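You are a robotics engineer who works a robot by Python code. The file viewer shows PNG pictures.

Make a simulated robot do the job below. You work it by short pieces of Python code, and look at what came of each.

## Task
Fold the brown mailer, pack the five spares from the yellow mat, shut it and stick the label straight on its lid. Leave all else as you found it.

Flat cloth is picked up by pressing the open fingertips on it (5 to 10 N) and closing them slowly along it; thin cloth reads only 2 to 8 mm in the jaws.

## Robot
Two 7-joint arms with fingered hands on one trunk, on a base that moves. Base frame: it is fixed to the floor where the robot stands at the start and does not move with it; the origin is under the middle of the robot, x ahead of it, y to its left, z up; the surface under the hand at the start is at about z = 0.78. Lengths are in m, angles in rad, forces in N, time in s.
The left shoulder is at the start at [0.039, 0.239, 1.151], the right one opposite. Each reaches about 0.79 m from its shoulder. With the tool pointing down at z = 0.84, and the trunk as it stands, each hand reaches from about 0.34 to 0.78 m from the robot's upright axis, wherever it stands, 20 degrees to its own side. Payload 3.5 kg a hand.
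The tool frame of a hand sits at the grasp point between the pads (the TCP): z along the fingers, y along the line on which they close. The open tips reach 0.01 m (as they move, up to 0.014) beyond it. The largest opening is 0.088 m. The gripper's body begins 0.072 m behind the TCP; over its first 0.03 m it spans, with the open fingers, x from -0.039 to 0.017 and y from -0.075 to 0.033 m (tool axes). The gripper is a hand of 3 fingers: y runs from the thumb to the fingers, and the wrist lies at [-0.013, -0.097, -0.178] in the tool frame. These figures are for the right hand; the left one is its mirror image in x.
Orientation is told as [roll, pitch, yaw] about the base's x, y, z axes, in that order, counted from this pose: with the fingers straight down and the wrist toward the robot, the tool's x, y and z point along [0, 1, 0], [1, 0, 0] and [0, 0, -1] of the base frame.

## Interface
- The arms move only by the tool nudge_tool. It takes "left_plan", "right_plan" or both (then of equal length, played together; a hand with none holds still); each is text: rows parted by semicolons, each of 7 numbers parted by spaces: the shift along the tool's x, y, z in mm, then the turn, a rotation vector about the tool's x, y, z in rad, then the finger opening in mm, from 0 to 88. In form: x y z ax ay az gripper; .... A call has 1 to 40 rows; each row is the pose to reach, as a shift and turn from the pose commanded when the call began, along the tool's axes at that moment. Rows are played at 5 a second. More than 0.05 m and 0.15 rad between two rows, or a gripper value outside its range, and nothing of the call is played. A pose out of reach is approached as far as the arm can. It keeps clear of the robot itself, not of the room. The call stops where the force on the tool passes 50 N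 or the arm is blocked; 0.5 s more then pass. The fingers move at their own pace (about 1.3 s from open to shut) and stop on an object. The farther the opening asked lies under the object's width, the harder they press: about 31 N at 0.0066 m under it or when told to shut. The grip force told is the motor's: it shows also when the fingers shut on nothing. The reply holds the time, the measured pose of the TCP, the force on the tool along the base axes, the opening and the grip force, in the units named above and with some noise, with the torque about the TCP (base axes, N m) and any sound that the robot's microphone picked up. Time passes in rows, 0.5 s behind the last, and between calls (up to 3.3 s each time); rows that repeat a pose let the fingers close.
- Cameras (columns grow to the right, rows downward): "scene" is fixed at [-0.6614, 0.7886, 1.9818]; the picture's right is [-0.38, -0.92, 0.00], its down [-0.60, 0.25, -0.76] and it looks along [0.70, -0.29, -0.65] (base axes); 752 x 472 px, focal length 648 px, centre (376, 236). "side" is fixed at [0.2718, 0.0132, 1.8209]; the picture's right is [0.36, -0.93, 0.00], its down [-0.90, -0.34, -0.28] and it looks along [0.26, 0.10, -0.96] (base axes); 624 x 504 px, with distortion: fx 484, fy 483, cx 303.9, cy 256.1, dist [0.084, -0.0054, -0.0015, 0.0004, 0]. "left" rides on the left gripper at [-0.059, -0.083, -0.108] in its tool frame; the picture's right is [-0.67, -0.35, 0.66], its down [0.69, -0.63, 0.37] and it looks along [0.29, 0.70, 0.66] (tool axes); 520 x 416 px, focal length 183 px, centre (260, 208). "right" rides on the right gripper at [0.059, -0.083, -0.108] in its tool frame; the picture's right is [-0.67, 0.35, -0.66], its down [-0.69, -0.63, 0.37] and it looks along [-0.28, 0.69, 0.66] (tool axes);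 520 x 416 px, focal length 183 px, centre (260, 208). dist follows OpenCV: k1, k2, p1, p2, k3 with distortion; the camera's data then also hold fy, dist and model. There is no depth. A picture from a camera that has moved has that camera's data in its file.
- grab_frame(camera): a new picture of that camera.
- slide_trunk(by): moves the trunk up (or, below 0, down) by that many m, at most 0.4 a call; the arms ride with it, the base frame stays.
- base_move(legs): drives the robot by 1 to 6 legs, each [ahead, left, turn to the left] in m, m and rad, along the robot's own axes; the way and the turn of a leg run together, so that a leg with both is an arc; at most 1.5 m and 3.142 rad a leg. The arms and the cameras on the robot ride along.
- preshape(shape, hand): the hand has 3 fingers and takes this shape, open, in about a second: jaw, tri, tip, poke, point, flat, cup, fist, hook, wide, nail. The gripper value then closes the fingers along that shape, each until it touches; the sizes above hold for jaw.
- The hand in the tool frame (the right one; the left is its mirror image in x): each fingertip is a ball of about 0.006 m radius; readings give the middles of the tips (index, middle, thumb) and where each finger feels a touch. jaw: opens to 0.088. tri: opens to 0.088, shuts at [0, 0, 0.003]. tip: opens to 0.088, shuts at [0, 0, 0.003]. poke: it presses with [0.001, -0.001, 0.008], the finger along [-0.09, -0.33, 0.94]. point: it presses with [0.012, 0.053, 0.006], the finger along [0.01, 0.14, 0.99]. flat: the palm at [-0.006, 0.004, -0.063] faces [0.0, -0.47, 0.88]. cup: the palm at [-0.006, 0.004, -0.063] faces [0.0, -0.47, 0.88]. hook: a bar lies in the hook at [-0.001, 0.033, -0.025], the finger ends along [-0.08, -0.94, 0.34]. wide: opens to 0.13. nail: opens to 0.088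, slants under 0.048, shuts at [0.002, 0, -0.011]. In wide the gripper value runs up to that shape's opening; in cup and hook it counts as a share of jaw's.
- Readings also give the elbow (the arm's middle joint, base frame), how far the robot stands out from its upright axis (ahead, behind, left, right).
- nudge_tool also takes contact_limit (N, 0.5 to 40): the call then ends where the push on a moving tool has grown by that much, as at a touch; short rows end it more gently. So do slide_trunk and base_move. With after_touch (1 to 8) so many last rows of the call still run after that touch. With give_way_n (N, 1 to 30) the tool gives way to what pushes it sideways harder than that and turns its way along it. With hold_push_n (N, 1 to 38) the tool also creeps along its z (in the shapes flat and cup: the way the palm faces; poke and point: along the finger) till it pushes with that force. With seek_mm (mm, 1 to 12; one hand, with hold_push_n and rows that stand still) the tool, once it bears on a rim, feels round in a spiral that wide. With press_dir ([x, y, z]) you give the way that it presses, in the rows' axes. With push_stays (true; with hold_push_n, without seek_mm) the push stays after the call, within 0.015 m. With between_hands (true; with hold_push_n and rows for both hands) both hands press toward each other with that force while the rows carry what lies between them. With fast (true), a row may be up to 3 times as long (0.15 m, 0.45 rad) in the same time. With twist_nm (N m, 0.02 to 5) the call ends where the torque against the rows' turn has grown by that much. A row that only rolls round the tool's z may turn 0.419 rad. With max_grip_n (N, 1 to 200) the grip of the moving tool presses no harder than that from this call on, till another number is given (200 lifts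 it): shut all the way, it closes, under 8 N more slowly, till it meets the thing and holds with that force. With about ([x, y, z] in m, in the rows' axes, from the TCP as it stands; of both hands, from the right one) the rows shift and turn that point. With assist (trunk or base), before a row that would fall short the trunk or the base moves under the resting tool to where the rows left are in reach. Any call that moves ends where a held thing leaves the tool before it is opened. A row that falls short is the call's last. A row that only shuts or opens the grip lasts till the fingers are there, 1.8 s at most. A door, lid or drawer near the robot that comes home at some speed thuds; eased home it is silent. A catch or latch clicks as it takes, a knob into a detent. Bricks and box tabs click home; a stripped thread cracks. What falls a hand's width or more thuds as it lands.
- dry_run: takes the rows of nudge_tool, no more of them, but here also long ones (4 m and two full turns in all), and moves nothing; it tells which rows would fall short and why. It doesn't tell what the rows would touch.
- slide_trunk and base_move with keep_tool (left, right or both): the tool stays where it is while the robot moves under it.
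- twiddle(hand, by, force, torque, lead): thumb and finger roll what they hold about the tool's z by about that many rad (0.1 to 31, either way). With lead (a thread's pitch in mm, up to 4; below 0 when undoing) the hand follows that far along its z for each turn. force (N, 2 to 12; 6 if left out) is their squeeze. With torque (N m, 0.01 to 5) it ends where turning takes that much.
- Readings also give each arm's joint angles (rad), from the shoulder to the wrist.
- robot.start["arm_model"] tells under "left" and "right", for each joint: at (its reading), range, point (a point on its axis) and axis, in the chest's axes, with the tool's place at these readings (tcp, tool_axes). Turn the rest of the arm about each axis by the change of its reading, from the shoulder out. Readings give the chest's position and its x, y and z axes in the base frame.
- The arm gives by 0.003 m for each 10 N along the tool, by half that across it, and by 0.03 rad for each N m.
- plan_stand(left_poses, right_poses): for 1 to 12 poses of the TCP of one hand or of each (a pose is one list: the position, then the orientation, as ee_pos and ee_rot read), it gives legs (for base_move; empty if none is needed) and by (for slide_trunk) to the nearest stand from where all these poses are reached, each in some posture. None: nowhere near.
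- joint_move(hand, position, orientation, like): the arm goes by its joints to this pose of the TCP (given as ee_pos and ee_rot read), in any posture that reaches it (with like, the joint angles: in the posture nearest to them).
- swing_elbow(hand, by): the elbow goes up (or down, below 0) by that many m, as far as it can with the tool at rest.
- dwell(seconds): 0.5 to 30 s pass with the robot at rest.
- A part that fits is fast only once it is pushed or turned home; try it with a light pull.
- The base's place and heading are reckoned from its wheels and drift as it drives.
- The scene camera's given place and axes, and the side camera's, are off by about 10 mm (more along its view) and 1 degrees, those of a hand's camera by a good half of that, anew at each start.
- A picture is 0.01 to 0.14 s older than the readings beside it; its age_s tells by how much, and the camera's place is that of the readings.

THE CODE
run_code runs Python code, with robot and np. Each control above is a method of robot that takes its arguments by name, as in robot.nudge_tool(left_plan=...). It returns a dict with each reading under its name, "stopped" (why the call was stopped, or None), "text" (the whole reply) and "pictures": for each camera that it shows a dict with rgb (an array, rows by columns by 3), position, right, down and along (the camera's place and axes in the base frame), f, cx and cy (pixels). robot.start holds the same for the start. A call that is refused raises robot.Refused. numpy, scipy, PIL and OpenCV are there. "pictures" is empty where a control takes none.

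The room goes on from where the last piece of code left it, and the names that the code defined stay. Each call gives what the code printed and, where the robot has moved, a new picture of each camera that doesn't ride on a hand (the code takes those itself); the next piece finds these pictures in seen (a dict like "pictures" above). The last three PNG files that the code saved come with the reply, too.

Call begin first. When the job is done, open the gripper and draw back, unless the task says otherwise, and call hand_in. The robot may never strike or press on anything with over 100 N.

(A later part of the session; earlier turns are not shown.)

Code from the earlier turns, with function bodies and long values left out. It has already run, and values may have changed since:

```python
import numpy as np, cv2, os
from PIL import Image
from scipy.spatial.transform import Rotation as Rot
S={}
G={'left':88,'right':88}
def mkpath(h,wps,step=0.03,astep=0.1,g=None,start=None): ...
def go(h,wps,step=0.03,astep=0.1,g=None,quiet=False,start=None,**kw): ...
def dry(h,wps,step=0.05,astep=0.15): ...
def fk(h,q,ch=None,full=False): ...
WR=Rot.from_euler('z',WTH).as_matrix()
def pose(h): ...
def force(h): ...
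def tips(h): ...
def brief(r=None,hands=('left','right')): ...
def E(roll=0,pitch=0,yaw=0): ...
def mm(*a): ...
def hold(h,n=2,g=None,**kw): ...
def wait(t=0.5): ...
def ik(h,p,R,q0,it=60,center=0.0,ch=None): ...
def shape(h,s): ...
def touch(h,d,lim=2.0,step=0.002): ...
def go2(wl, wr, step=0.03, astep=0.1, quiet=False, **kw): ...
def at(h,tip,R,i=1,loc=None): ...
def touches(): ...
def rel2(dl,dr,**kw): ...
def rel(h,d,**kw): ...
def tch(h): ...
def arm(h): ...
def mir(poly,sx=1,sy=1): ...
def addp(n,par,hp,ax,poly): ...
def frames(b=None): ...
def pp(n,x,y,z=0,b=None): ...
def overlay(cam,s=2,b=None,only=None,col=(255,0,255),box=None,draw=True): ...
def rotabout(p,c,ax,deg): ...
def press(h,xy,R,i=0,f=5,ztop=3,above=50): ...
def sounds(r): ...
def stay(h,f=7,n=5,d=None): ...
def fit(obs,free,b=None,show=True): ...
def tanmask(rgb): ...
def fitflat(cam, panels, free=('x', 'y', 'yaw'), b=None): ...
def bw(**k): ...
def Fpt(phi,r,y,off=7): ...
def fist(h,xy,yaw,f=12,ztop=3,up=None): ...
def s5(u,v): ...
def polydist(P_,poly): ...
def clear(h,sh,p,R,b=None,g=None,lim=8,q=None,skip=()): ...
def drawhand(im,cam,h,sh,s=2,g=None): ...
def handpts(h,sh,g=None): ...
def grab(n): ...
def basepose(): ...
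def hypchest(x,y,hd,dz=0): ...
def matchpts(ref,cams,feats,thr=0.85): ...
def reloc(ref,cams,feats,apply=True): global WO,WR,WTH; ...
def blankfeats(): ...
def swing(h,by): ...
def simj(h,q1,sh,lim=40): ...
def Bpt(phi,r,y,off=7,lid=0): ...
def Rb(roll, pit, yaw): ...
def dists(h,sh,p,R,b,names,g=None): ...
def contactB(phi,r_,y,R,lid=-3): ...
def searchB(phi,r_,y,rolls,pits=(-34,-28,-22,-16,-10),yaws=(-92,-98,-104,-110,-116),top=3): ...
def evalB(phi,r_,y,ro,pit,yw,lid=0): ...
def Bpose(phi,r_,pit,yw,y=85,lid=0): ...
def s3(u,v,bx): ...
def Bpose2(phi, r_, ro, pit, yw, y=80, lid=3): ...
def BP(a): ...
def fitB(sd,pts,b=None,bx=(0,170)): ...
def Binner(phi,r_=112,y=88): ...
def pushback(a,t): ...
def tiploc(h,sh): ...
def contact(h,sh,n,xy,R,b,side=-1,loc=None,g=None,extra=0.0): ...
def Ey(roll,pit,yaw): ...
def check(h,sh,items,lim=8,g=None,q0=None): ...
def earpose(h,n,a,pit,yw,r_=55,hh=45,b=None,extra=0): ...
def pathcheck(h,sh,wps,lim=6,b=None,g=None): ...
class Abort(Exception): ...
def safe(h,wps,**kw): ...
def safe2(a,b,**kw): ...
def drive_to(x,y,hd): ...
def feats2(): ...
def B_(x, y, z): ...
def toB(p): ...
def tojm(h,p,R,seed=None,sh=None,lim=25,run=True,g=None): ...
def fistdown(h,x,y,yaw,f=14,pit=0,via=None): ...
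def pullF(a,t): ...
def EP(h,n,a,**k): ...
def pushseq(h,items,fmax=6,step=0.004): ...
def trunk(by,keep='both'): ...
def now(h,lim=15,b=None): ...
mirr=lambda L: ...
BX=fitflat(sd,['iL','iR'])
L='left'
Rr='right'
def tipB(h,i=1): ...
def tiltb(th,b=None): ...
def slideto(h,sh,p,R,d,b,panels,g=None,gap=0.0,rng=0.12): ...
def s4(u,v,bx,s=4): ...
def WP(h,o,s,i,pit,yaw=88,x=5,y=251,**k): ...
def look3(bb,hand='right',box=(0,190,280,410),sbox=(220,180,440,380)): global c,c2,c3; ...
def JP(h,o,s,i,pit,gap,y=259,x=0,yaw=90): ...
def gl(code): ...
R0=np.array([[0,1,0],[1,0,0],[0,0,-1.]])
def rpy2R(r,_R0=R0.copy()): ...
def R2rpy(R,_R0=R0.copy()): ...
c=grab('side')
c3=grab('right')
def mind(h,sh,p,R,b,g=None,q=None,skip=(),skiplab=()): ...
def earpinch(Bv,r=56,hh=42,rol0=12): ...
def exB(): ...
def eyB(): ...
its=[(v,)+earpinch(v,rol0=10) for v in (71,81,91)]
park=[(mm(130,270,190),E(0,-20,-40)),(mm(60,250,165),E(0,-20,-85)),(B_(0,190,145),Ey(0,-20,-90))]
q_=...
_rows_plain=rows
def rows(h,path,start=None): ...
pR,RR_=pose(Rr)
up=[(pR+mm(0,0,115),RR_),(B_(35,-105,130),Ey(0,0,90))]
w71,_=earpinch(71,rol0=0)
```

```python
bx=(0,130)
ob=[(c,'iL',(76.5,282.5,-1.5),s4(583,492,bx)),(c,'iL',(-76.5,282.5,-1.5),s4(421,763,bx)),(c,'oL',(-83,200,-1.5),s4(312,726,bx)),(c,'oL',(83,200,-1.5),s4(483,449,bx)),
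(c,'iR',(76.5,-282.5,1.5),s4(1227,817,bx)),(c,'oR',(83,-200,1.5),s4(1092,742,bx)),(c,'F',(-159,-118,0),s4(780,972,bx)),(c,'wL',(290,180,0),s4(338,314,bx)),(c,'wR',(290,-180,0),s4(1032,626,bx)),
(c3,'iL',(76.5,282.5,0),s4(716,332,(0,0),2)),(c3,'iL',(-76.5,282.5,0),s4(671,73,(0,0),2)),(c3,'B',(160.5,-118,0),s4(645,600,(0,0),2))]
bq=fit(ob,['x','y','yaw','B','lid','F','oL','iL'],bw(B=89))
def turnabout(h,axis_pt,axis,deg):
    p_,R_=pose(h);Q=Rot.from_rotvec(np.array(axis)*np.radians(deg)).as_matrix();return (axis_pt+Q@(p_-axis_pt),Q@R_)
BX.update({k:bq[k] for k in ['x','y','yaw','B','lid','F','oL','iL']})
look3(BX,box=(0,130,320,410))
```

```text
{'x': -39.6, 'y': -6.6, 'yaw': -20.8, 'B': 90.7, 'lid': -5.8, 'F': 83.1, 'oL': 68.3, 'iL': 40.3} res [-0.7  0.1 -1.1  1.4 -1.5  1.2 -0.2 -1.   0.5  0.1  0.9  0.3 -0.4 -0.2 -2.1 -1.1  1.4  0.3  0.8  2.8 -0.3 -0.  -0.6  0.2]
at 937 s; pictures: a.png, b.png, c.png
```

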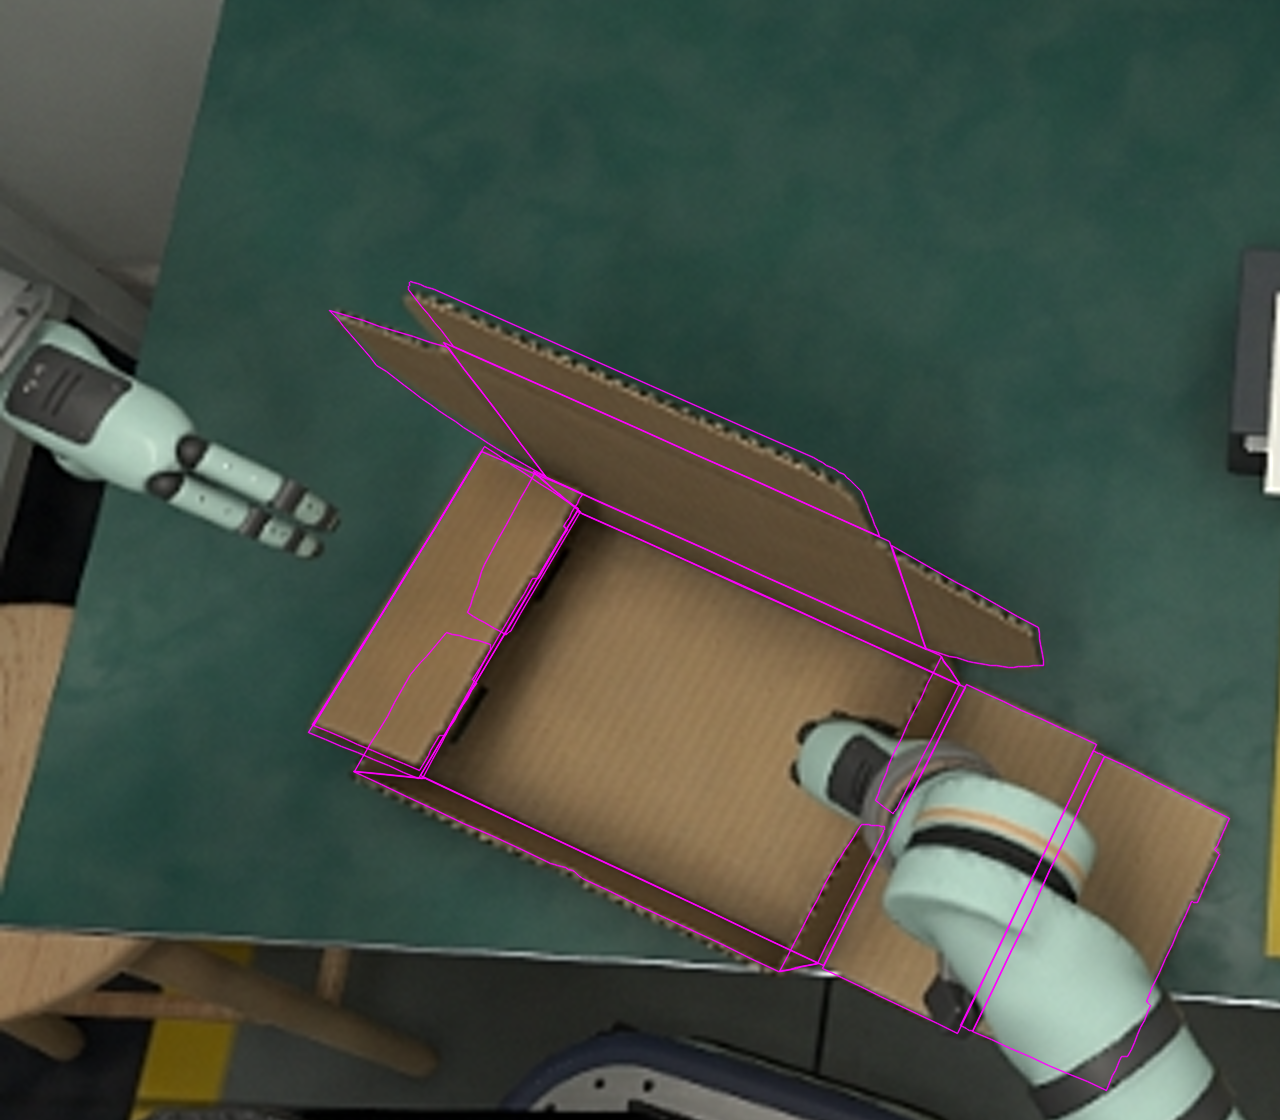

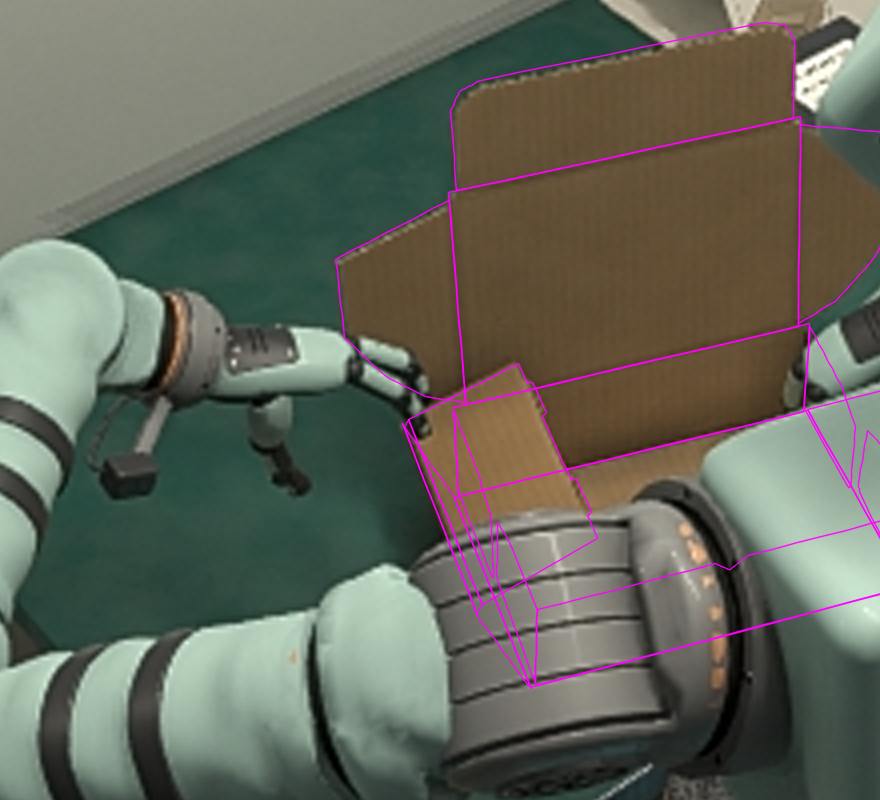

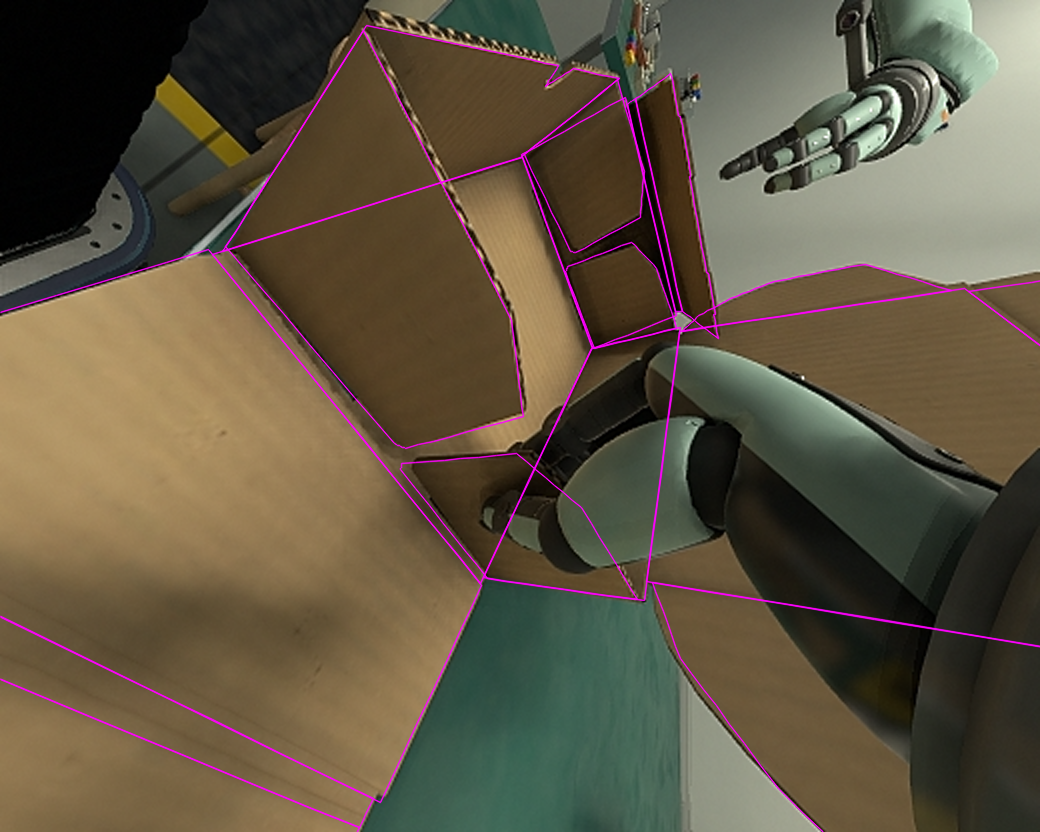

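```python
safe(Rr,[turnabout(Rr,B_(81.5,0,1.5),eyB(),3.2)],step=0.002);BX['B']=87;BX['lid']=-4.5
JS=[(BX['oL'],50,BX['iL']-12,-20,14),(BX['oL'],50,BX['iL'],-20,12),(82,53,37,-15,10),(90,55,35,-10,7),(90,68,42,-5,3),(90,80,50,0,1),(90,84,58,0,0.5),(90,87,66,0,0),(90,89,75,0,0)]
jits=[(a[:3],)+JP(L,*a,x=-4) for a in JS];q_=np.array(S['left_joint angles'])
for t_,(p_,R_,g_),b_ in jits:
    q_,e_,_=ik(L,p_,R_,q_,center=0.2);print(np.round(t_),toB(p_),g_,np.round(q_,2),round(e_,3),mind(L,'jaw',p_,R_,b_,g_,q_,skip=('iL','oL','sL','eFL','eBL')))
pa,Ra_,ga=jits[0][1]
pre=[(pa+mm(0,0,20)+eyB()*0.015,Ra_,64),(pa,Ra_,64)]
assert not pathcheck(L,'jaw',pre,lim=5,g=64)
safe(L,pre,step=0.012,astep=0.06);print(toB(pose(L)[0]))
```

```text
right p [ -50.2 -123.1   46.6] rpy [-15.9   0.   70.4] F [0.  1.1 1.1] w 0.0 gf 15.2
[68. 50. 28.] [ -4.  144.2 105.4] 64.0 [ 0.56  0.76 -0.38  1.72  2.26 -1.62 -0.65] 0.0 (np.float64(71.2), np.str_('palm'), 'iL')
[68. 50. 40.] [ -4.  137.8  96.4] 64.0 [ 0.54  0.71 -0.36  1.72  2.22 -1.64 -0.64] 0.0 (np.float64(69.9), np.str_('palm'), 'iL')
[82 53 37] [ -4.  113.5  92. ] 63.0 [ 0.6   0.72 -0.47  1.77  2.11 -1.57 -0.57] 0.0 (np.float64(67.0), np.str_('ring'), 'wL')
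[90 55 35] [-4.  99.2 88.2] 60.0 [ 0.67  0.75 -0.58  1.8   2.02 -1.5  -0.49] 0.0 (np.float64(57.5), np.str_('wrist'), 'wL')
[90 68 42] [-4.  97.4 71.9] 56.0 [ 0.72  0.76 -0.68  1.8   1.95 -1.46 -0.46] 0.0 (np.float64(50.0), np.str_('wrist'), 'wL')
[90 80 50] [-4.  99.8 56.7] 48.0 [ 0.78  0.78 -0.78  1.79  1.88 -1.43 -0.42] 0.0 (np.float64(45.2), np.str_('middle2'), 'base')
[90 84 58] [ -4.  102.   47.6] 39.0 [ 0.77  0.78 -0.8   1.77  1.88 -1.41 -0.46] 0.0 (np.float64(36.1), np.str_('middle2'), 'base')
[90 87 66] [ -4.  105.7  40.7] 31.0 [ 0.76  0.78 -0.8   1.76  1.87 -1.4  -0.48] 0.0 (np.float64(29.2), np.str_('middle2'), 'base')
[90 89 75] [ -4.  109.9  35.6] 22.0 [ 0.74  0.78 -0.79  1.75  1.87 -1.4  -0.5 ] 0.0 (np.float64(23.1), np.str_('palm'), 'sL')
left p [  7.8 128.2 105.1] rpy [   0.1  -20.2 -111. ] F [-0.5 -0.7  0.9] w 0.0638 gf 0.1
[ -3.6 142.8 105.1]
at 940 s; pictures: scene, side
```

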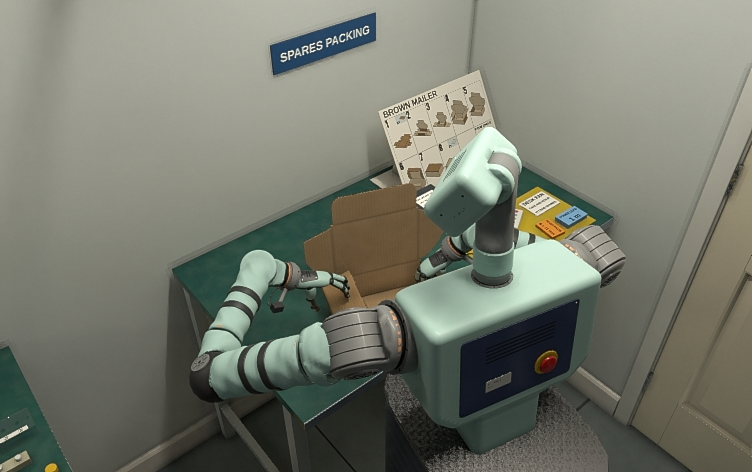

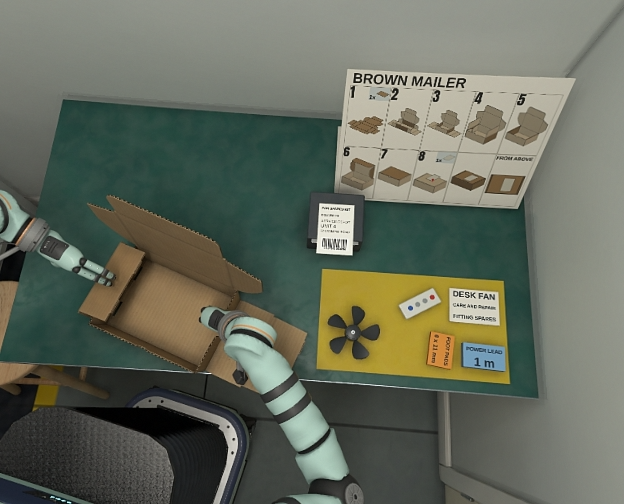

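```python
jits[2]=(jits[2][0],(jits[2][1][0],jits[2][1][1],64.),jits[2][2])
pushseq(L,[(np.round(t_),w_) for t_,w_,b_ in jits[1:6]],fmax=8,step=0.004)
print(toB(tips(L)),S['left_gripper_width'])
look3(jits[5][2],box=(0,170,300,410))
```

```text
[68. 50. 40.] [0.4 0.8 0. ] [-1.   0.7  0.7] [None, [0.0062, 0.0385, 0.0102], None]
[82 53 37] [-0.9 -0.6  0.1] [ 0.3 -0.4 -0.1] None
[90 55 35] [ 1.   0.5 -0.2] [0.5 0.6 0.7] [None, [0.008, 0.0364, 0.0095], None]
[90 68 42] [ 1.1 -1.   1.7] [-1.4  0.4  0.5] [None, [0.0084, 0.0214, 0.0079], [-0.0002, -0.016, 0.0022]]
[90 80 50] [-0.1  0.2  3.6] [ 0.2 -1.1  0.8] [[-0.0053, 0.0278, 0.0062], [0.0094, 0.0299, 0.0079], None]
[[ -9.1  67.3  53. ]
 [  4.8  67.   52.3]
 [ -4.1 129.1  52.4]] 0.0483
at 947 s; pictures: scene, side, a.png, b.png, c.png
```

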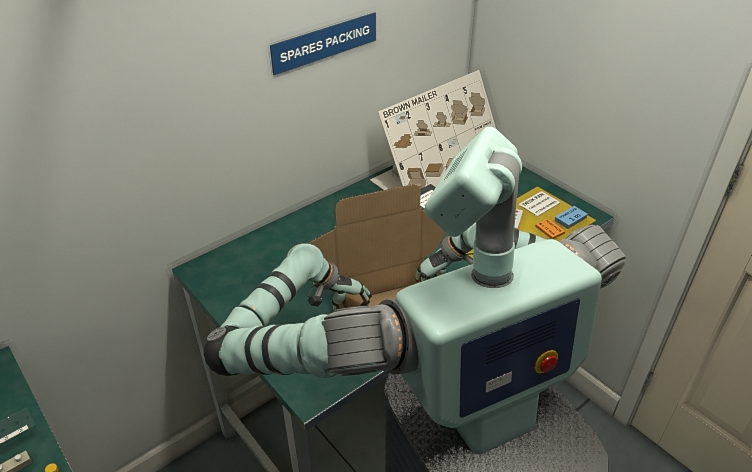

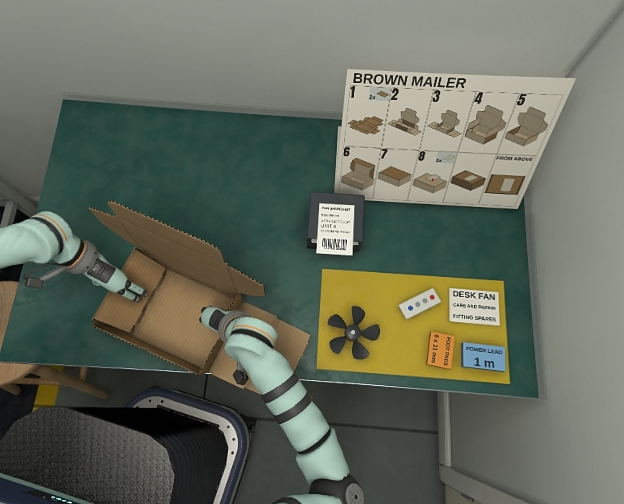

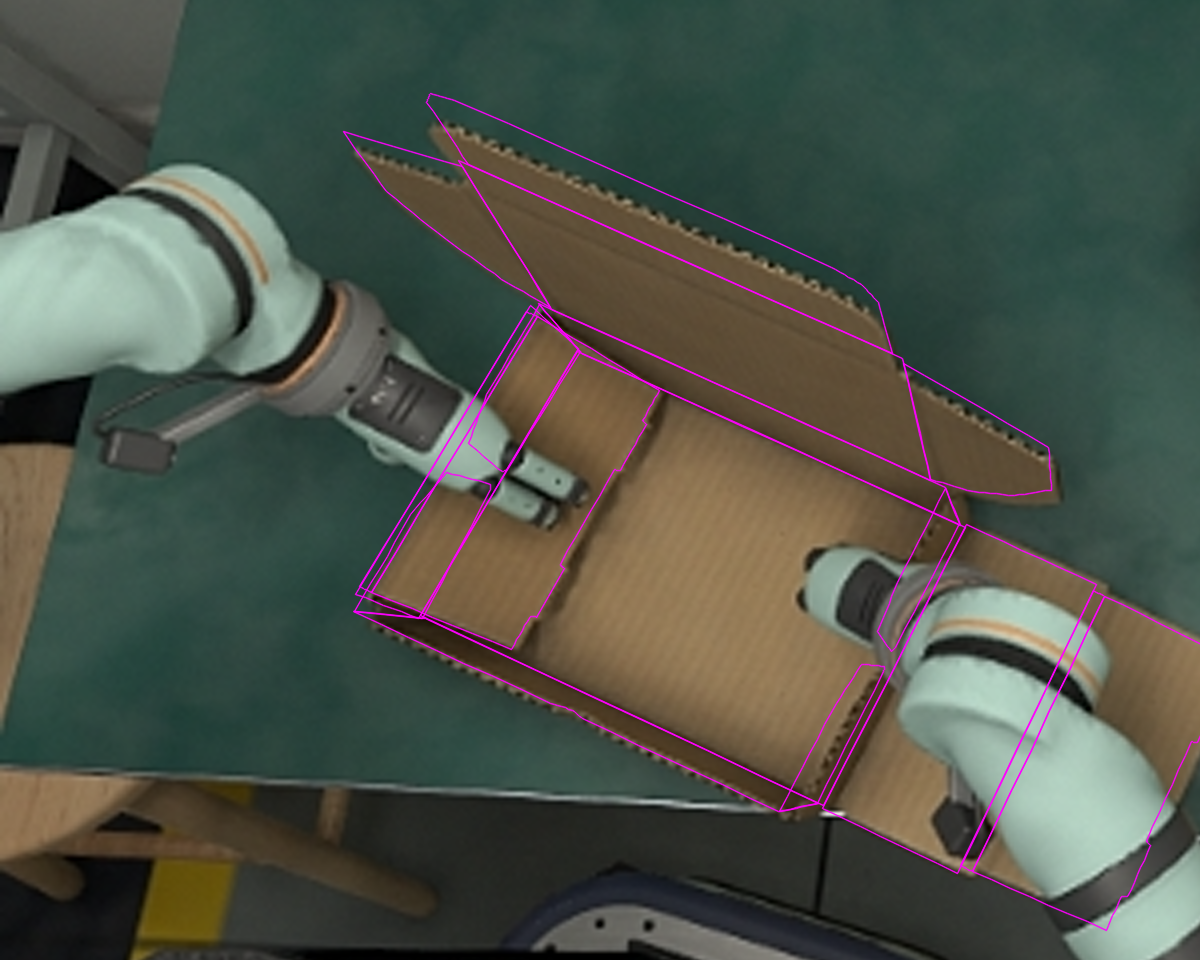

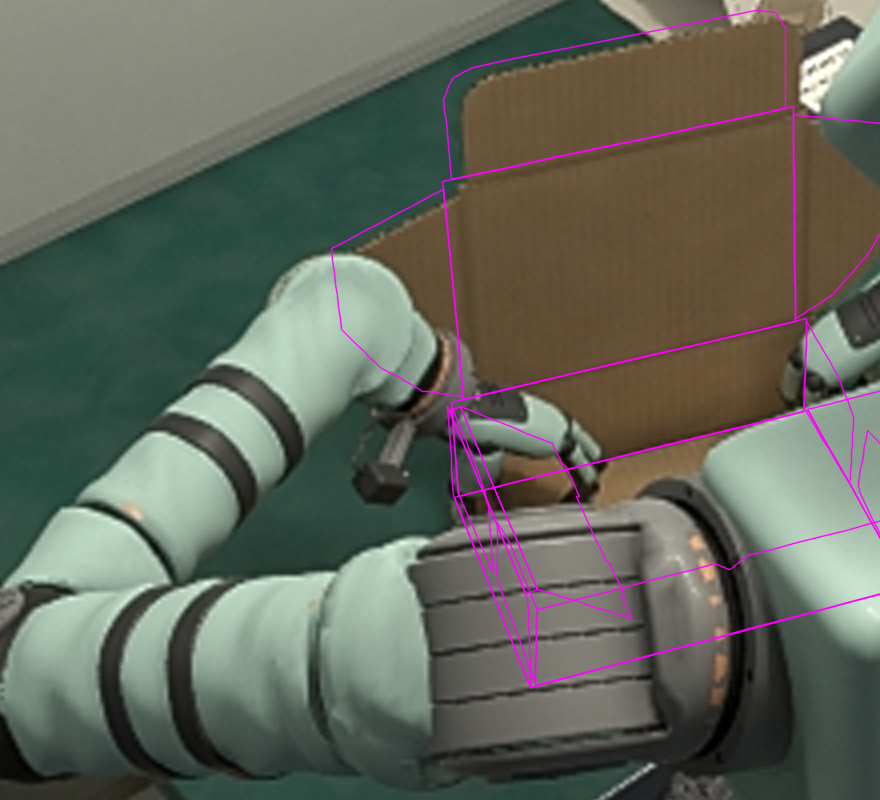

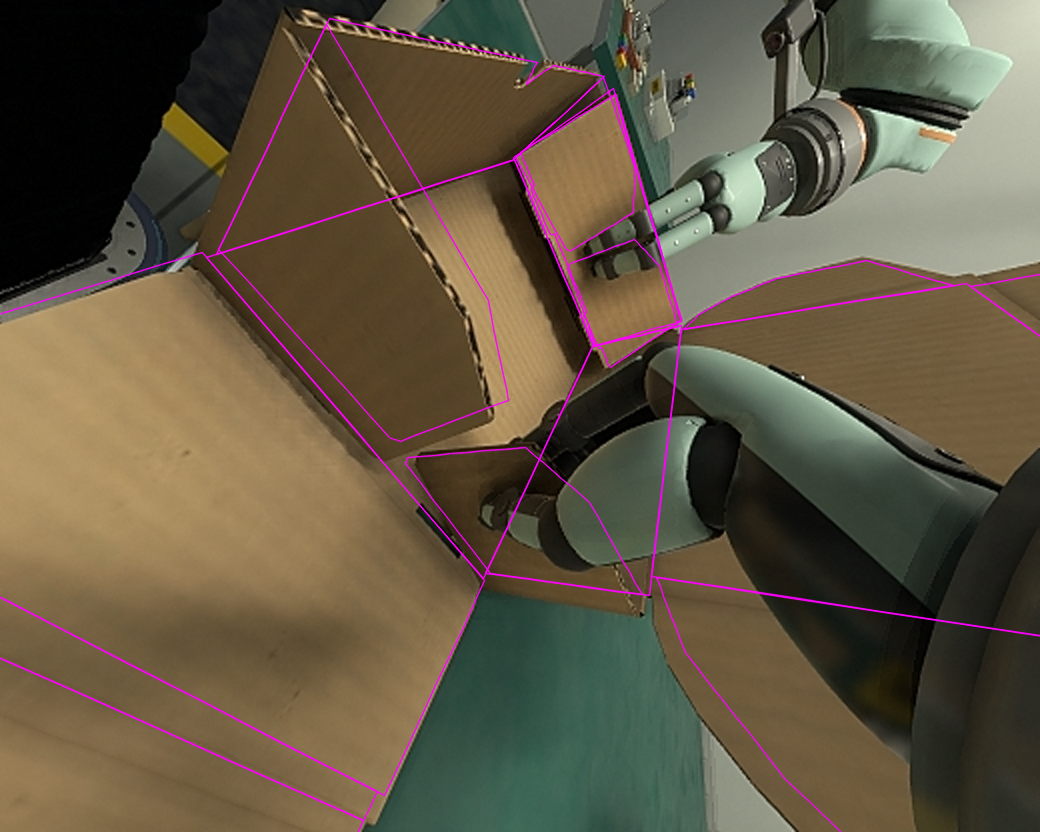

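```python
for t_,w_,b_ in jits[6:]:
    pushseq(L,[(np.round(t_),w_)],fmax=10,step=0.002);print('   w',S['left_gripper_width'],S['left_grasp_force'])
look3(jits[-1][2],box=(0,170,300,410))
c4=grab('left');Image.fromarray(overlay(c4,2,b=jits[-1][2])).save('b.png')
```

```text
[90 84 58] [-1.1 -2.   4. ] [-0.1  0.9 -0.2] [[-0.0051, 0.0226, 0.0059], [0.0102, 0.0238, 0.0079], None]
   w 0.0398 0.1
[90 87 66] [-2.2 -4.9 11.9] [-0.   0.6  1. ] [[-0.0055, 0.0214, 0.0055], [0.0102, 0.0218, 0.0072], [-0.0005, -0.0142, 0.0021]]
Traceback (most recent call last):
  File "code123", line 2, in <module>
    pushseq(L,[(np.round(t_),w_)],fmax=10,step=0.002);print('   w',S['left_gripper_width'],S['left_grasp_force'])
    ~~~~~~~^^^^^^^^^^^^^^^^^^^^^^^^^^^^^^^^^^^^^^^^^^
  File "code79", line 9, in pushseq
    if np.linalg.norm(force(h))>fmax: raise Abort('force %s'%force(h))
                                      ^^^^^^^^^^^^^^^^^^^^^^^^^^^^^^^^
Abort: force [-2.6961 -5.7646 11.7   ]
at 950 s; pictures: scene, side
```

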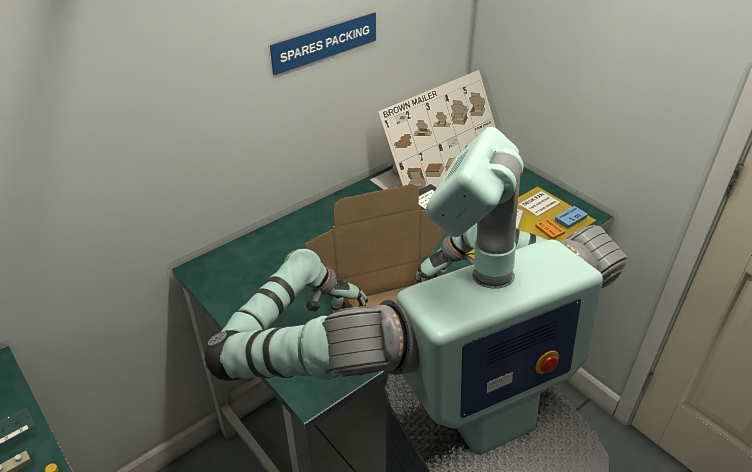

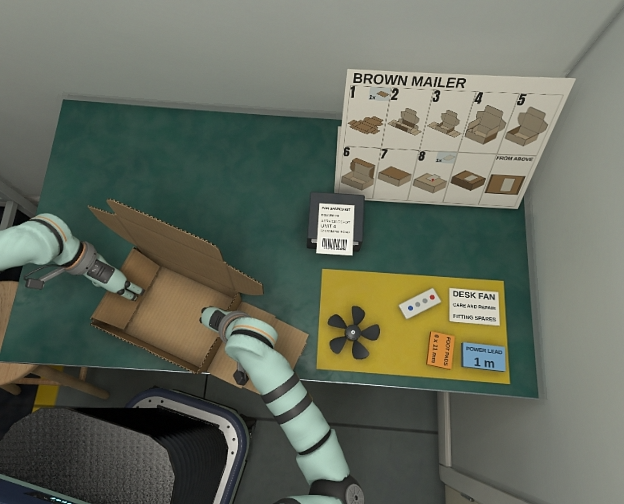

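```python
brief();print(toB(tips(L)),tch(L),toB(pose(L)[0]))
b_=jits[7][2]
c=grab('side');Image.fromarray(overlay(c,6,b=b_,box=(60,220,260,390),draw=False)).save('a.png')
c3=grab('right');Image.fromarray(overlay(c3,5,b=b_,box=(220,20,400,220),draw=False)).save('c.png')
c4=grab('left');Image.fromarray(overlay(c4,2,b=b_)).save('b.png')
```

```text
left p [-6.5 91.2 43.6] rpy [   0.1   -0.3 -110.7] F [-2.7 -5.8 11.7] w 0.0348 gf 4.9
right p [ -50.2 -124.3   46.3] rpy [-16.   -0.1  70.4] F [ 0.6 -0.3  0.6] w 0.0 gf 15.1
[[ -8.4  79.2  41.4]
 [  4.7  78.7  40.5]
 [ -4.3 123.1  41. ]] [[-0.0045, 0.0206, 0.0041], [0.0104, 0.0216, 0.0071], [0.0005, -0.0137, 0.0011]] [ -3.8 103.2  43.6]
at 950 s; pictures: a.png, c.png, b.png
```

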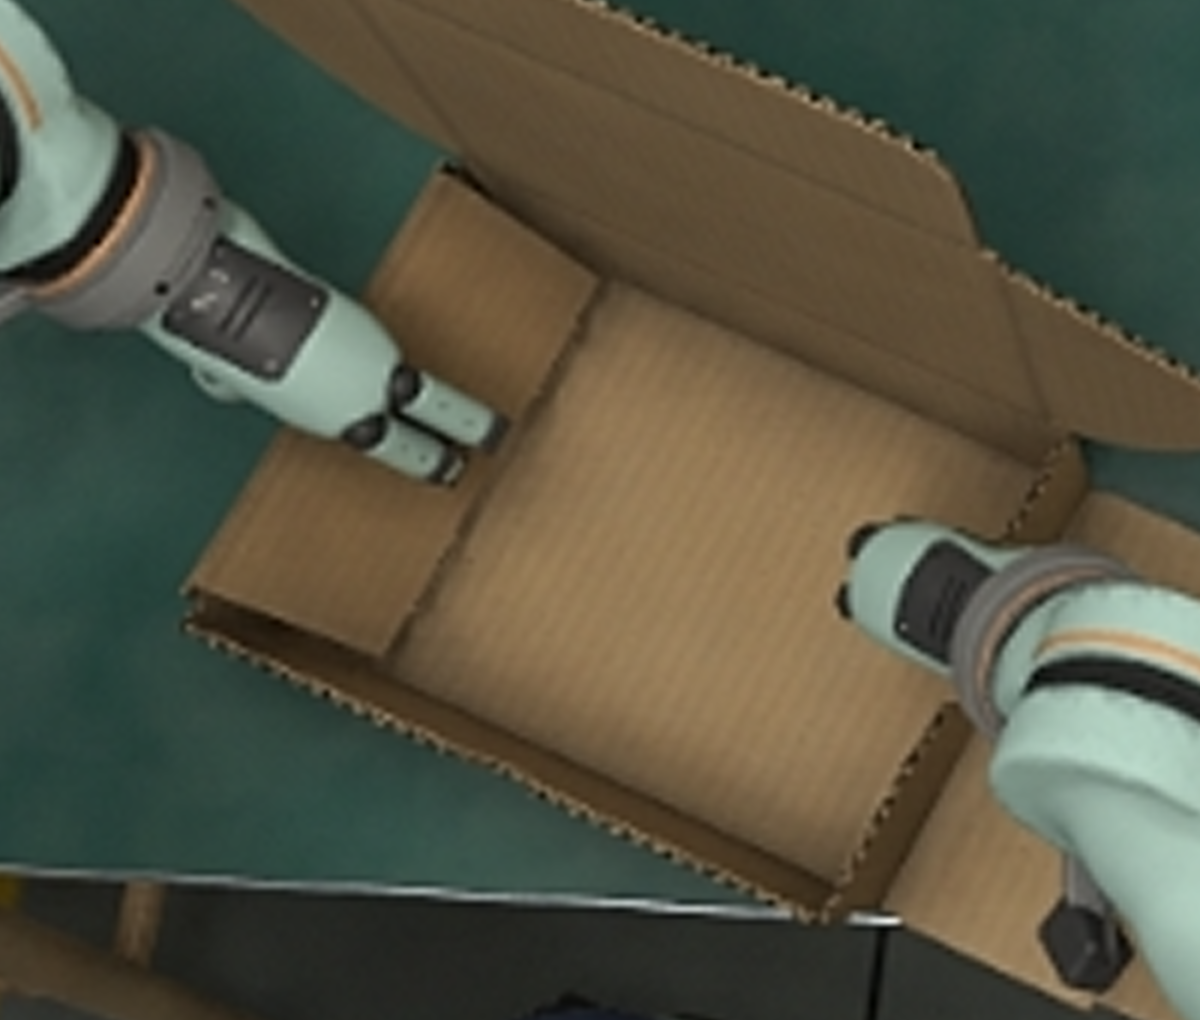

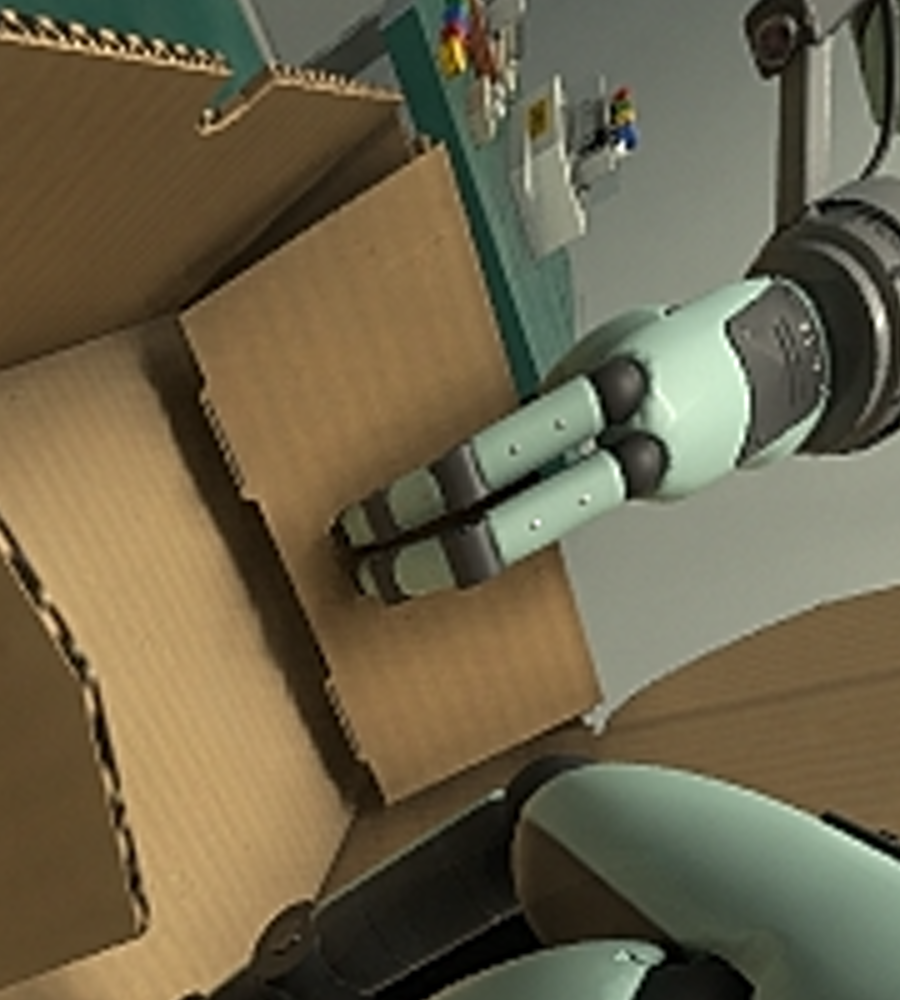

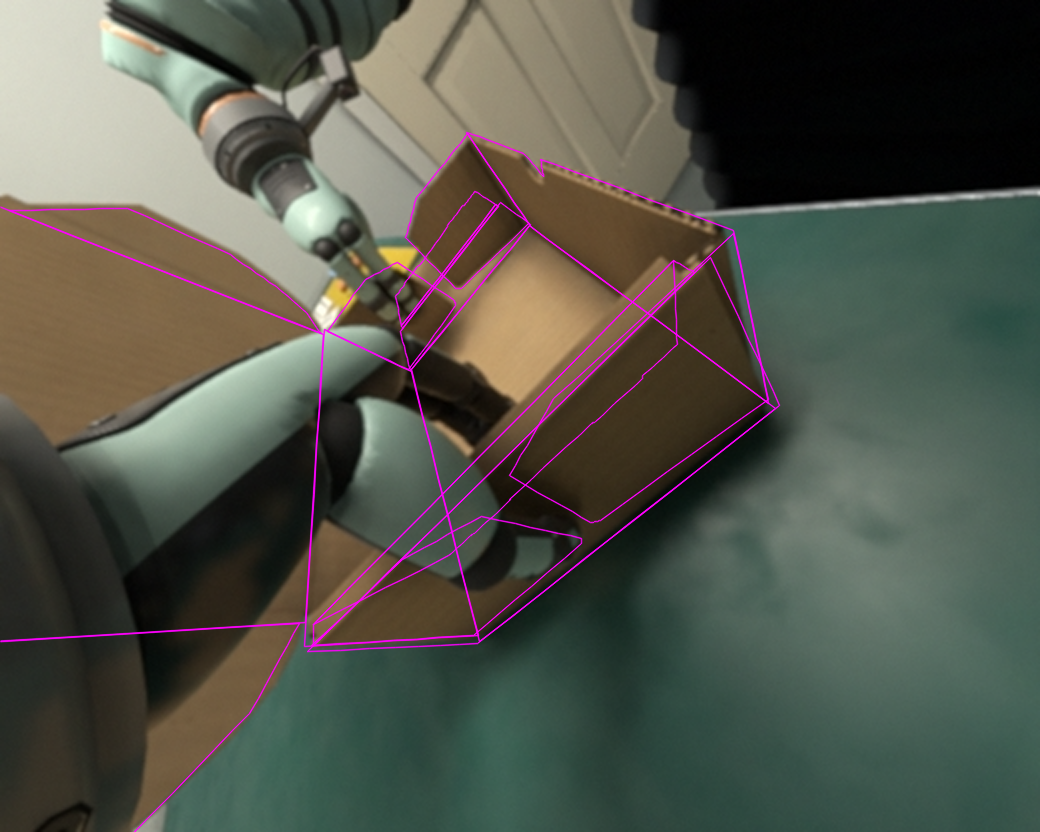

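```python
Rj=Ey(0,0,-90)
for y_,z_,g_ in [(103.5,44,31),(106,43,24),(108.5,41.5,17),(111,40,10)]:
    safe(L,[(B_(-4,y_,z_),Rj,g_)],step=0.001,quiet=True);hold(L,1)
    print((y_,z_,g_),np.round(force(L),1),S['left_gripper_width'],S['left_grasp_force'],toB(tips(L))[1:])
    if np.linalg.norm(force(L))>16: break
c=grab('side');Image.fromarray(overlay(c,6,b=b_,box=(60,220,260,390),draw=False)).save('a.png')
c3=grab('right');Image.fromarray(overlay(c3,5,b=b_,box=(220,20,400,220),draw=False)).save('c.png')
```

```text
(103.5, 44, 31) [-0.9 -5.1 10.2] 0.0348 5.1 [[  4.6  78.7  40.6]
 [ -4.4 123.1  41.1]]
   >> stopped in row 3 (left hand): the held thing left the tool; the commanded pose is now the measured one
Traceback (most recent call last):
  File "code125", line 3, in <module>
    safe(L,[(B_(-4,y_,z_),Rj,g_)],step=0.001,quiet=True);hold(L,1)
    ~~~~^^^^^^^^^^^^^^^^^^^^^^^^^^^^^^^^^^^^^^^^^^^^^^^^
  File "code69", line 5, in safe
    if r['stopped'] or 'out of reach' in r['text']: raise Abort(r['stopped'] or 'out of reach')
                                                    ^^^^^^^^^^^^^^^^^^^^^^^^^^^^^^^^^^^^^^^^^^^
Abort: stopped in row 3 (left hand): the held thing left the tool; the commanded pose is now the measured one
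at 952 s; pictures: scene, side
```

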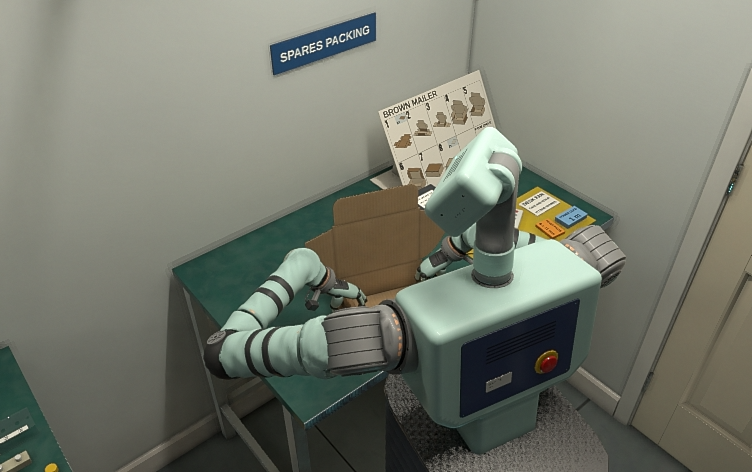

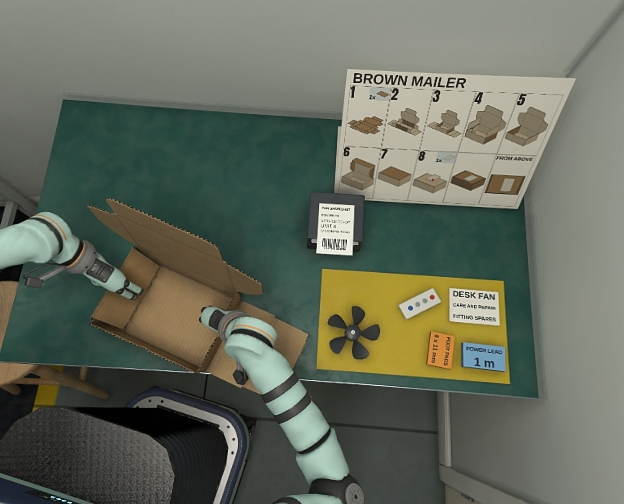

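```python
wait(0.5);brief();print(toB(tips(L)),tch(L),toB(pose(L)[0]),G)
c3=grab('right');Image.fromarray(overlay(c3,5,b=b_,box=(220,20,400,220),draw=False)).save('c.png')
c4=grab('left');Image.fromarray(overlay(c4,2,b=b_,draw=False)).save('b.png')
```

```text
left p [-5.6 94.8 44. ] rpy [  -0.2   -0.1 -111. ] F [-2.  -3.4  2.9] w 0.0345 gf 5.5
right p [ -50.6 -124.2   45.7] rpy [-16.   -0.2  70.4] F [ 0.  -0.3  0.7] w 0.0 gf 14.7
[[ -9.   82.9  41.7]
 [  5.2  83.4  41.8]
 [ -4.7 126.8  41.5]] [[-0.0055, 0.0203, 0.0047], [0.009, 0.0204, 0.0061], [0.0002, -0.0148, 0.0021]] [ -4.2 106.9  44. ] {'left': 24, 'right': 0}
at 953 s; pictures: scene, side, c.png, b.png
```

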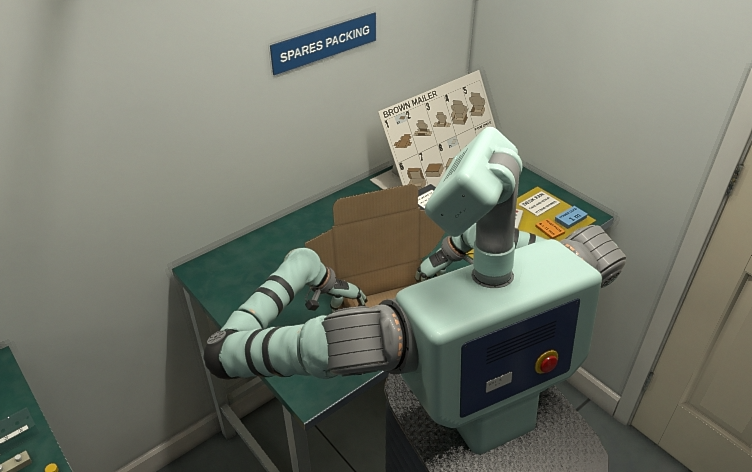

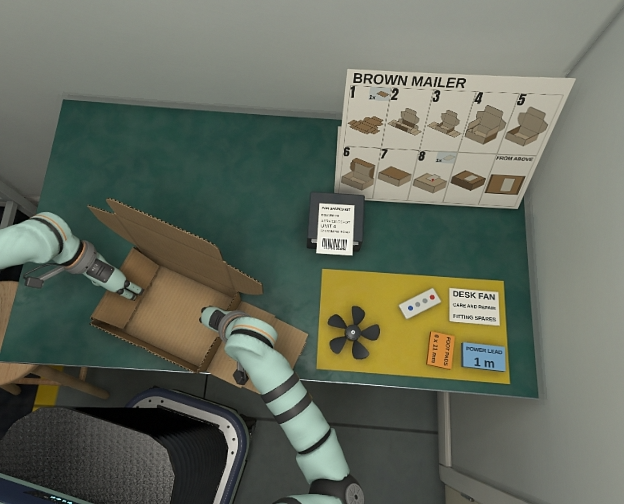

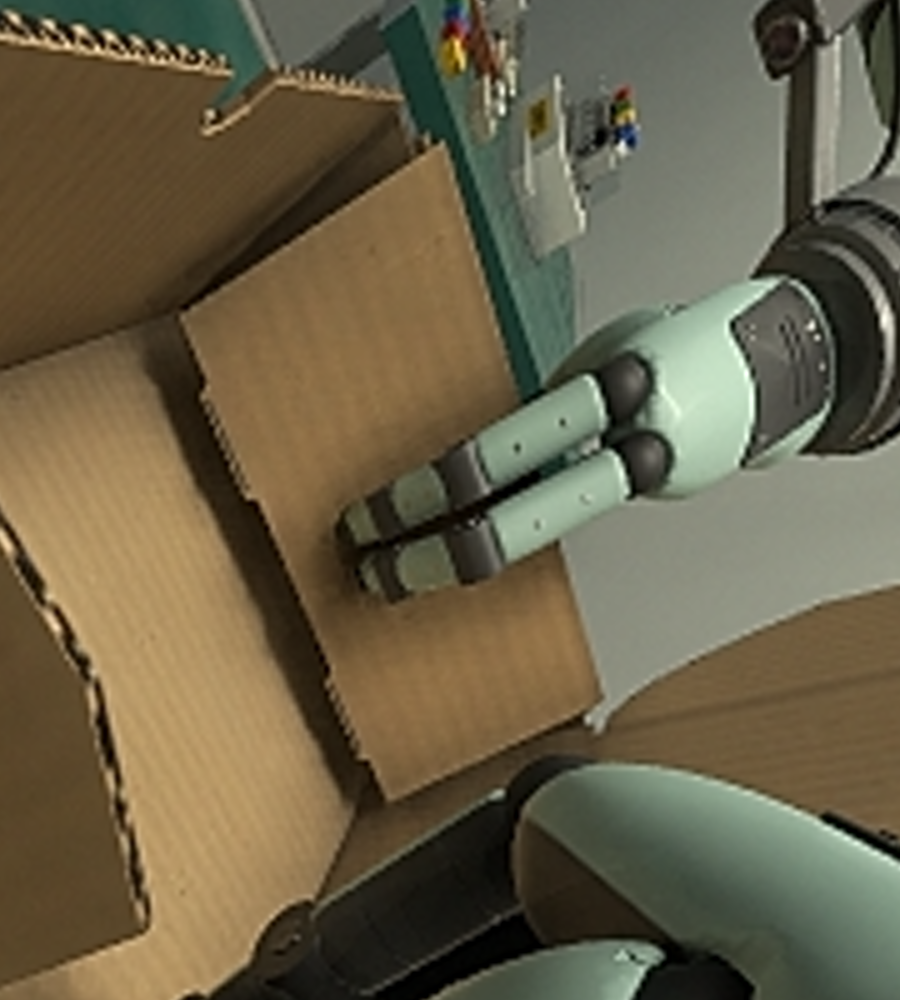

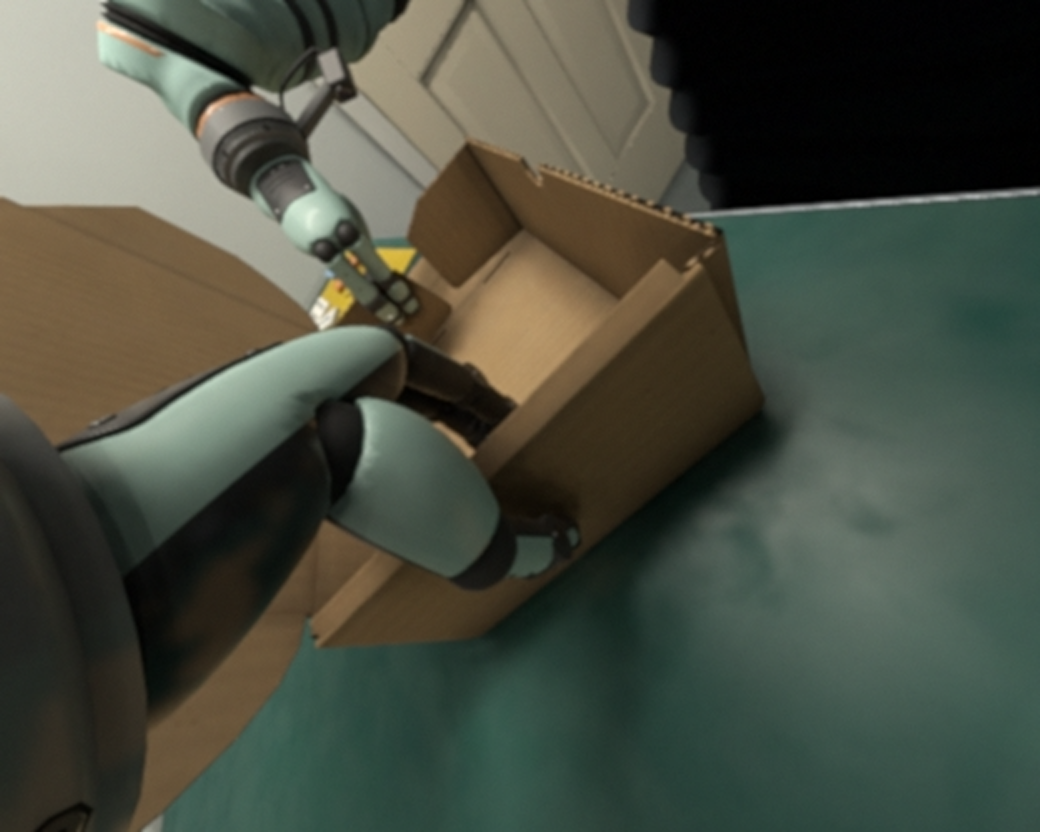

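```python
def squeeze(h,gs,sg=1,dz=-0.8):
    for g_ in gs:
        w0=S[h+'_gripper_width']*1000
        r_=go(h,[(pose(h)[0]+eyB()*sg*max(0,min(4,(w0-g_-3)/2))/1000+mm(0,0,dz),None,g_)],step=0.002,quiet=True)
        r2=hold(h,2,g_)
        print(g_,np.round(force(h),1),S[h+'_gripper_width'],S[h+'_grasp_force'],toB(tips(h))[1:].ravel(),r_['stopped'],r2['stopped'])
        if np.linalg.norm(force(h))>16: break
squeeze(L,[24,17])
c3=grab('right');Image.fromarray(overlay(c3,5,b=b_,box=(220,20,400,220),draw=False)).save('c.png')
c4=grab('left');Image.fromarray(overlay(c4,2,b=b_,draw=False)).save('b.png')
```

```text
24 [-1.5 -3.   3. ] 0.0345 4.6 [  4.5  85.3  41.2  -5.2 128.6  41. ] None None
   >> stopped in row 3 (left hand): the held thing left the tool; the commanded pose is now the measured one
17 [ 0.2 -0.2  0.8] 0.0273 13.3 [  4.8  90.9  39.8  -4.3 127.6  41.1] stopped in row 3 (left hand): the held thing left the tool; the commanded pose is now the measured one None
at 956 s; pictures: scene, side, c.png, b.png
```

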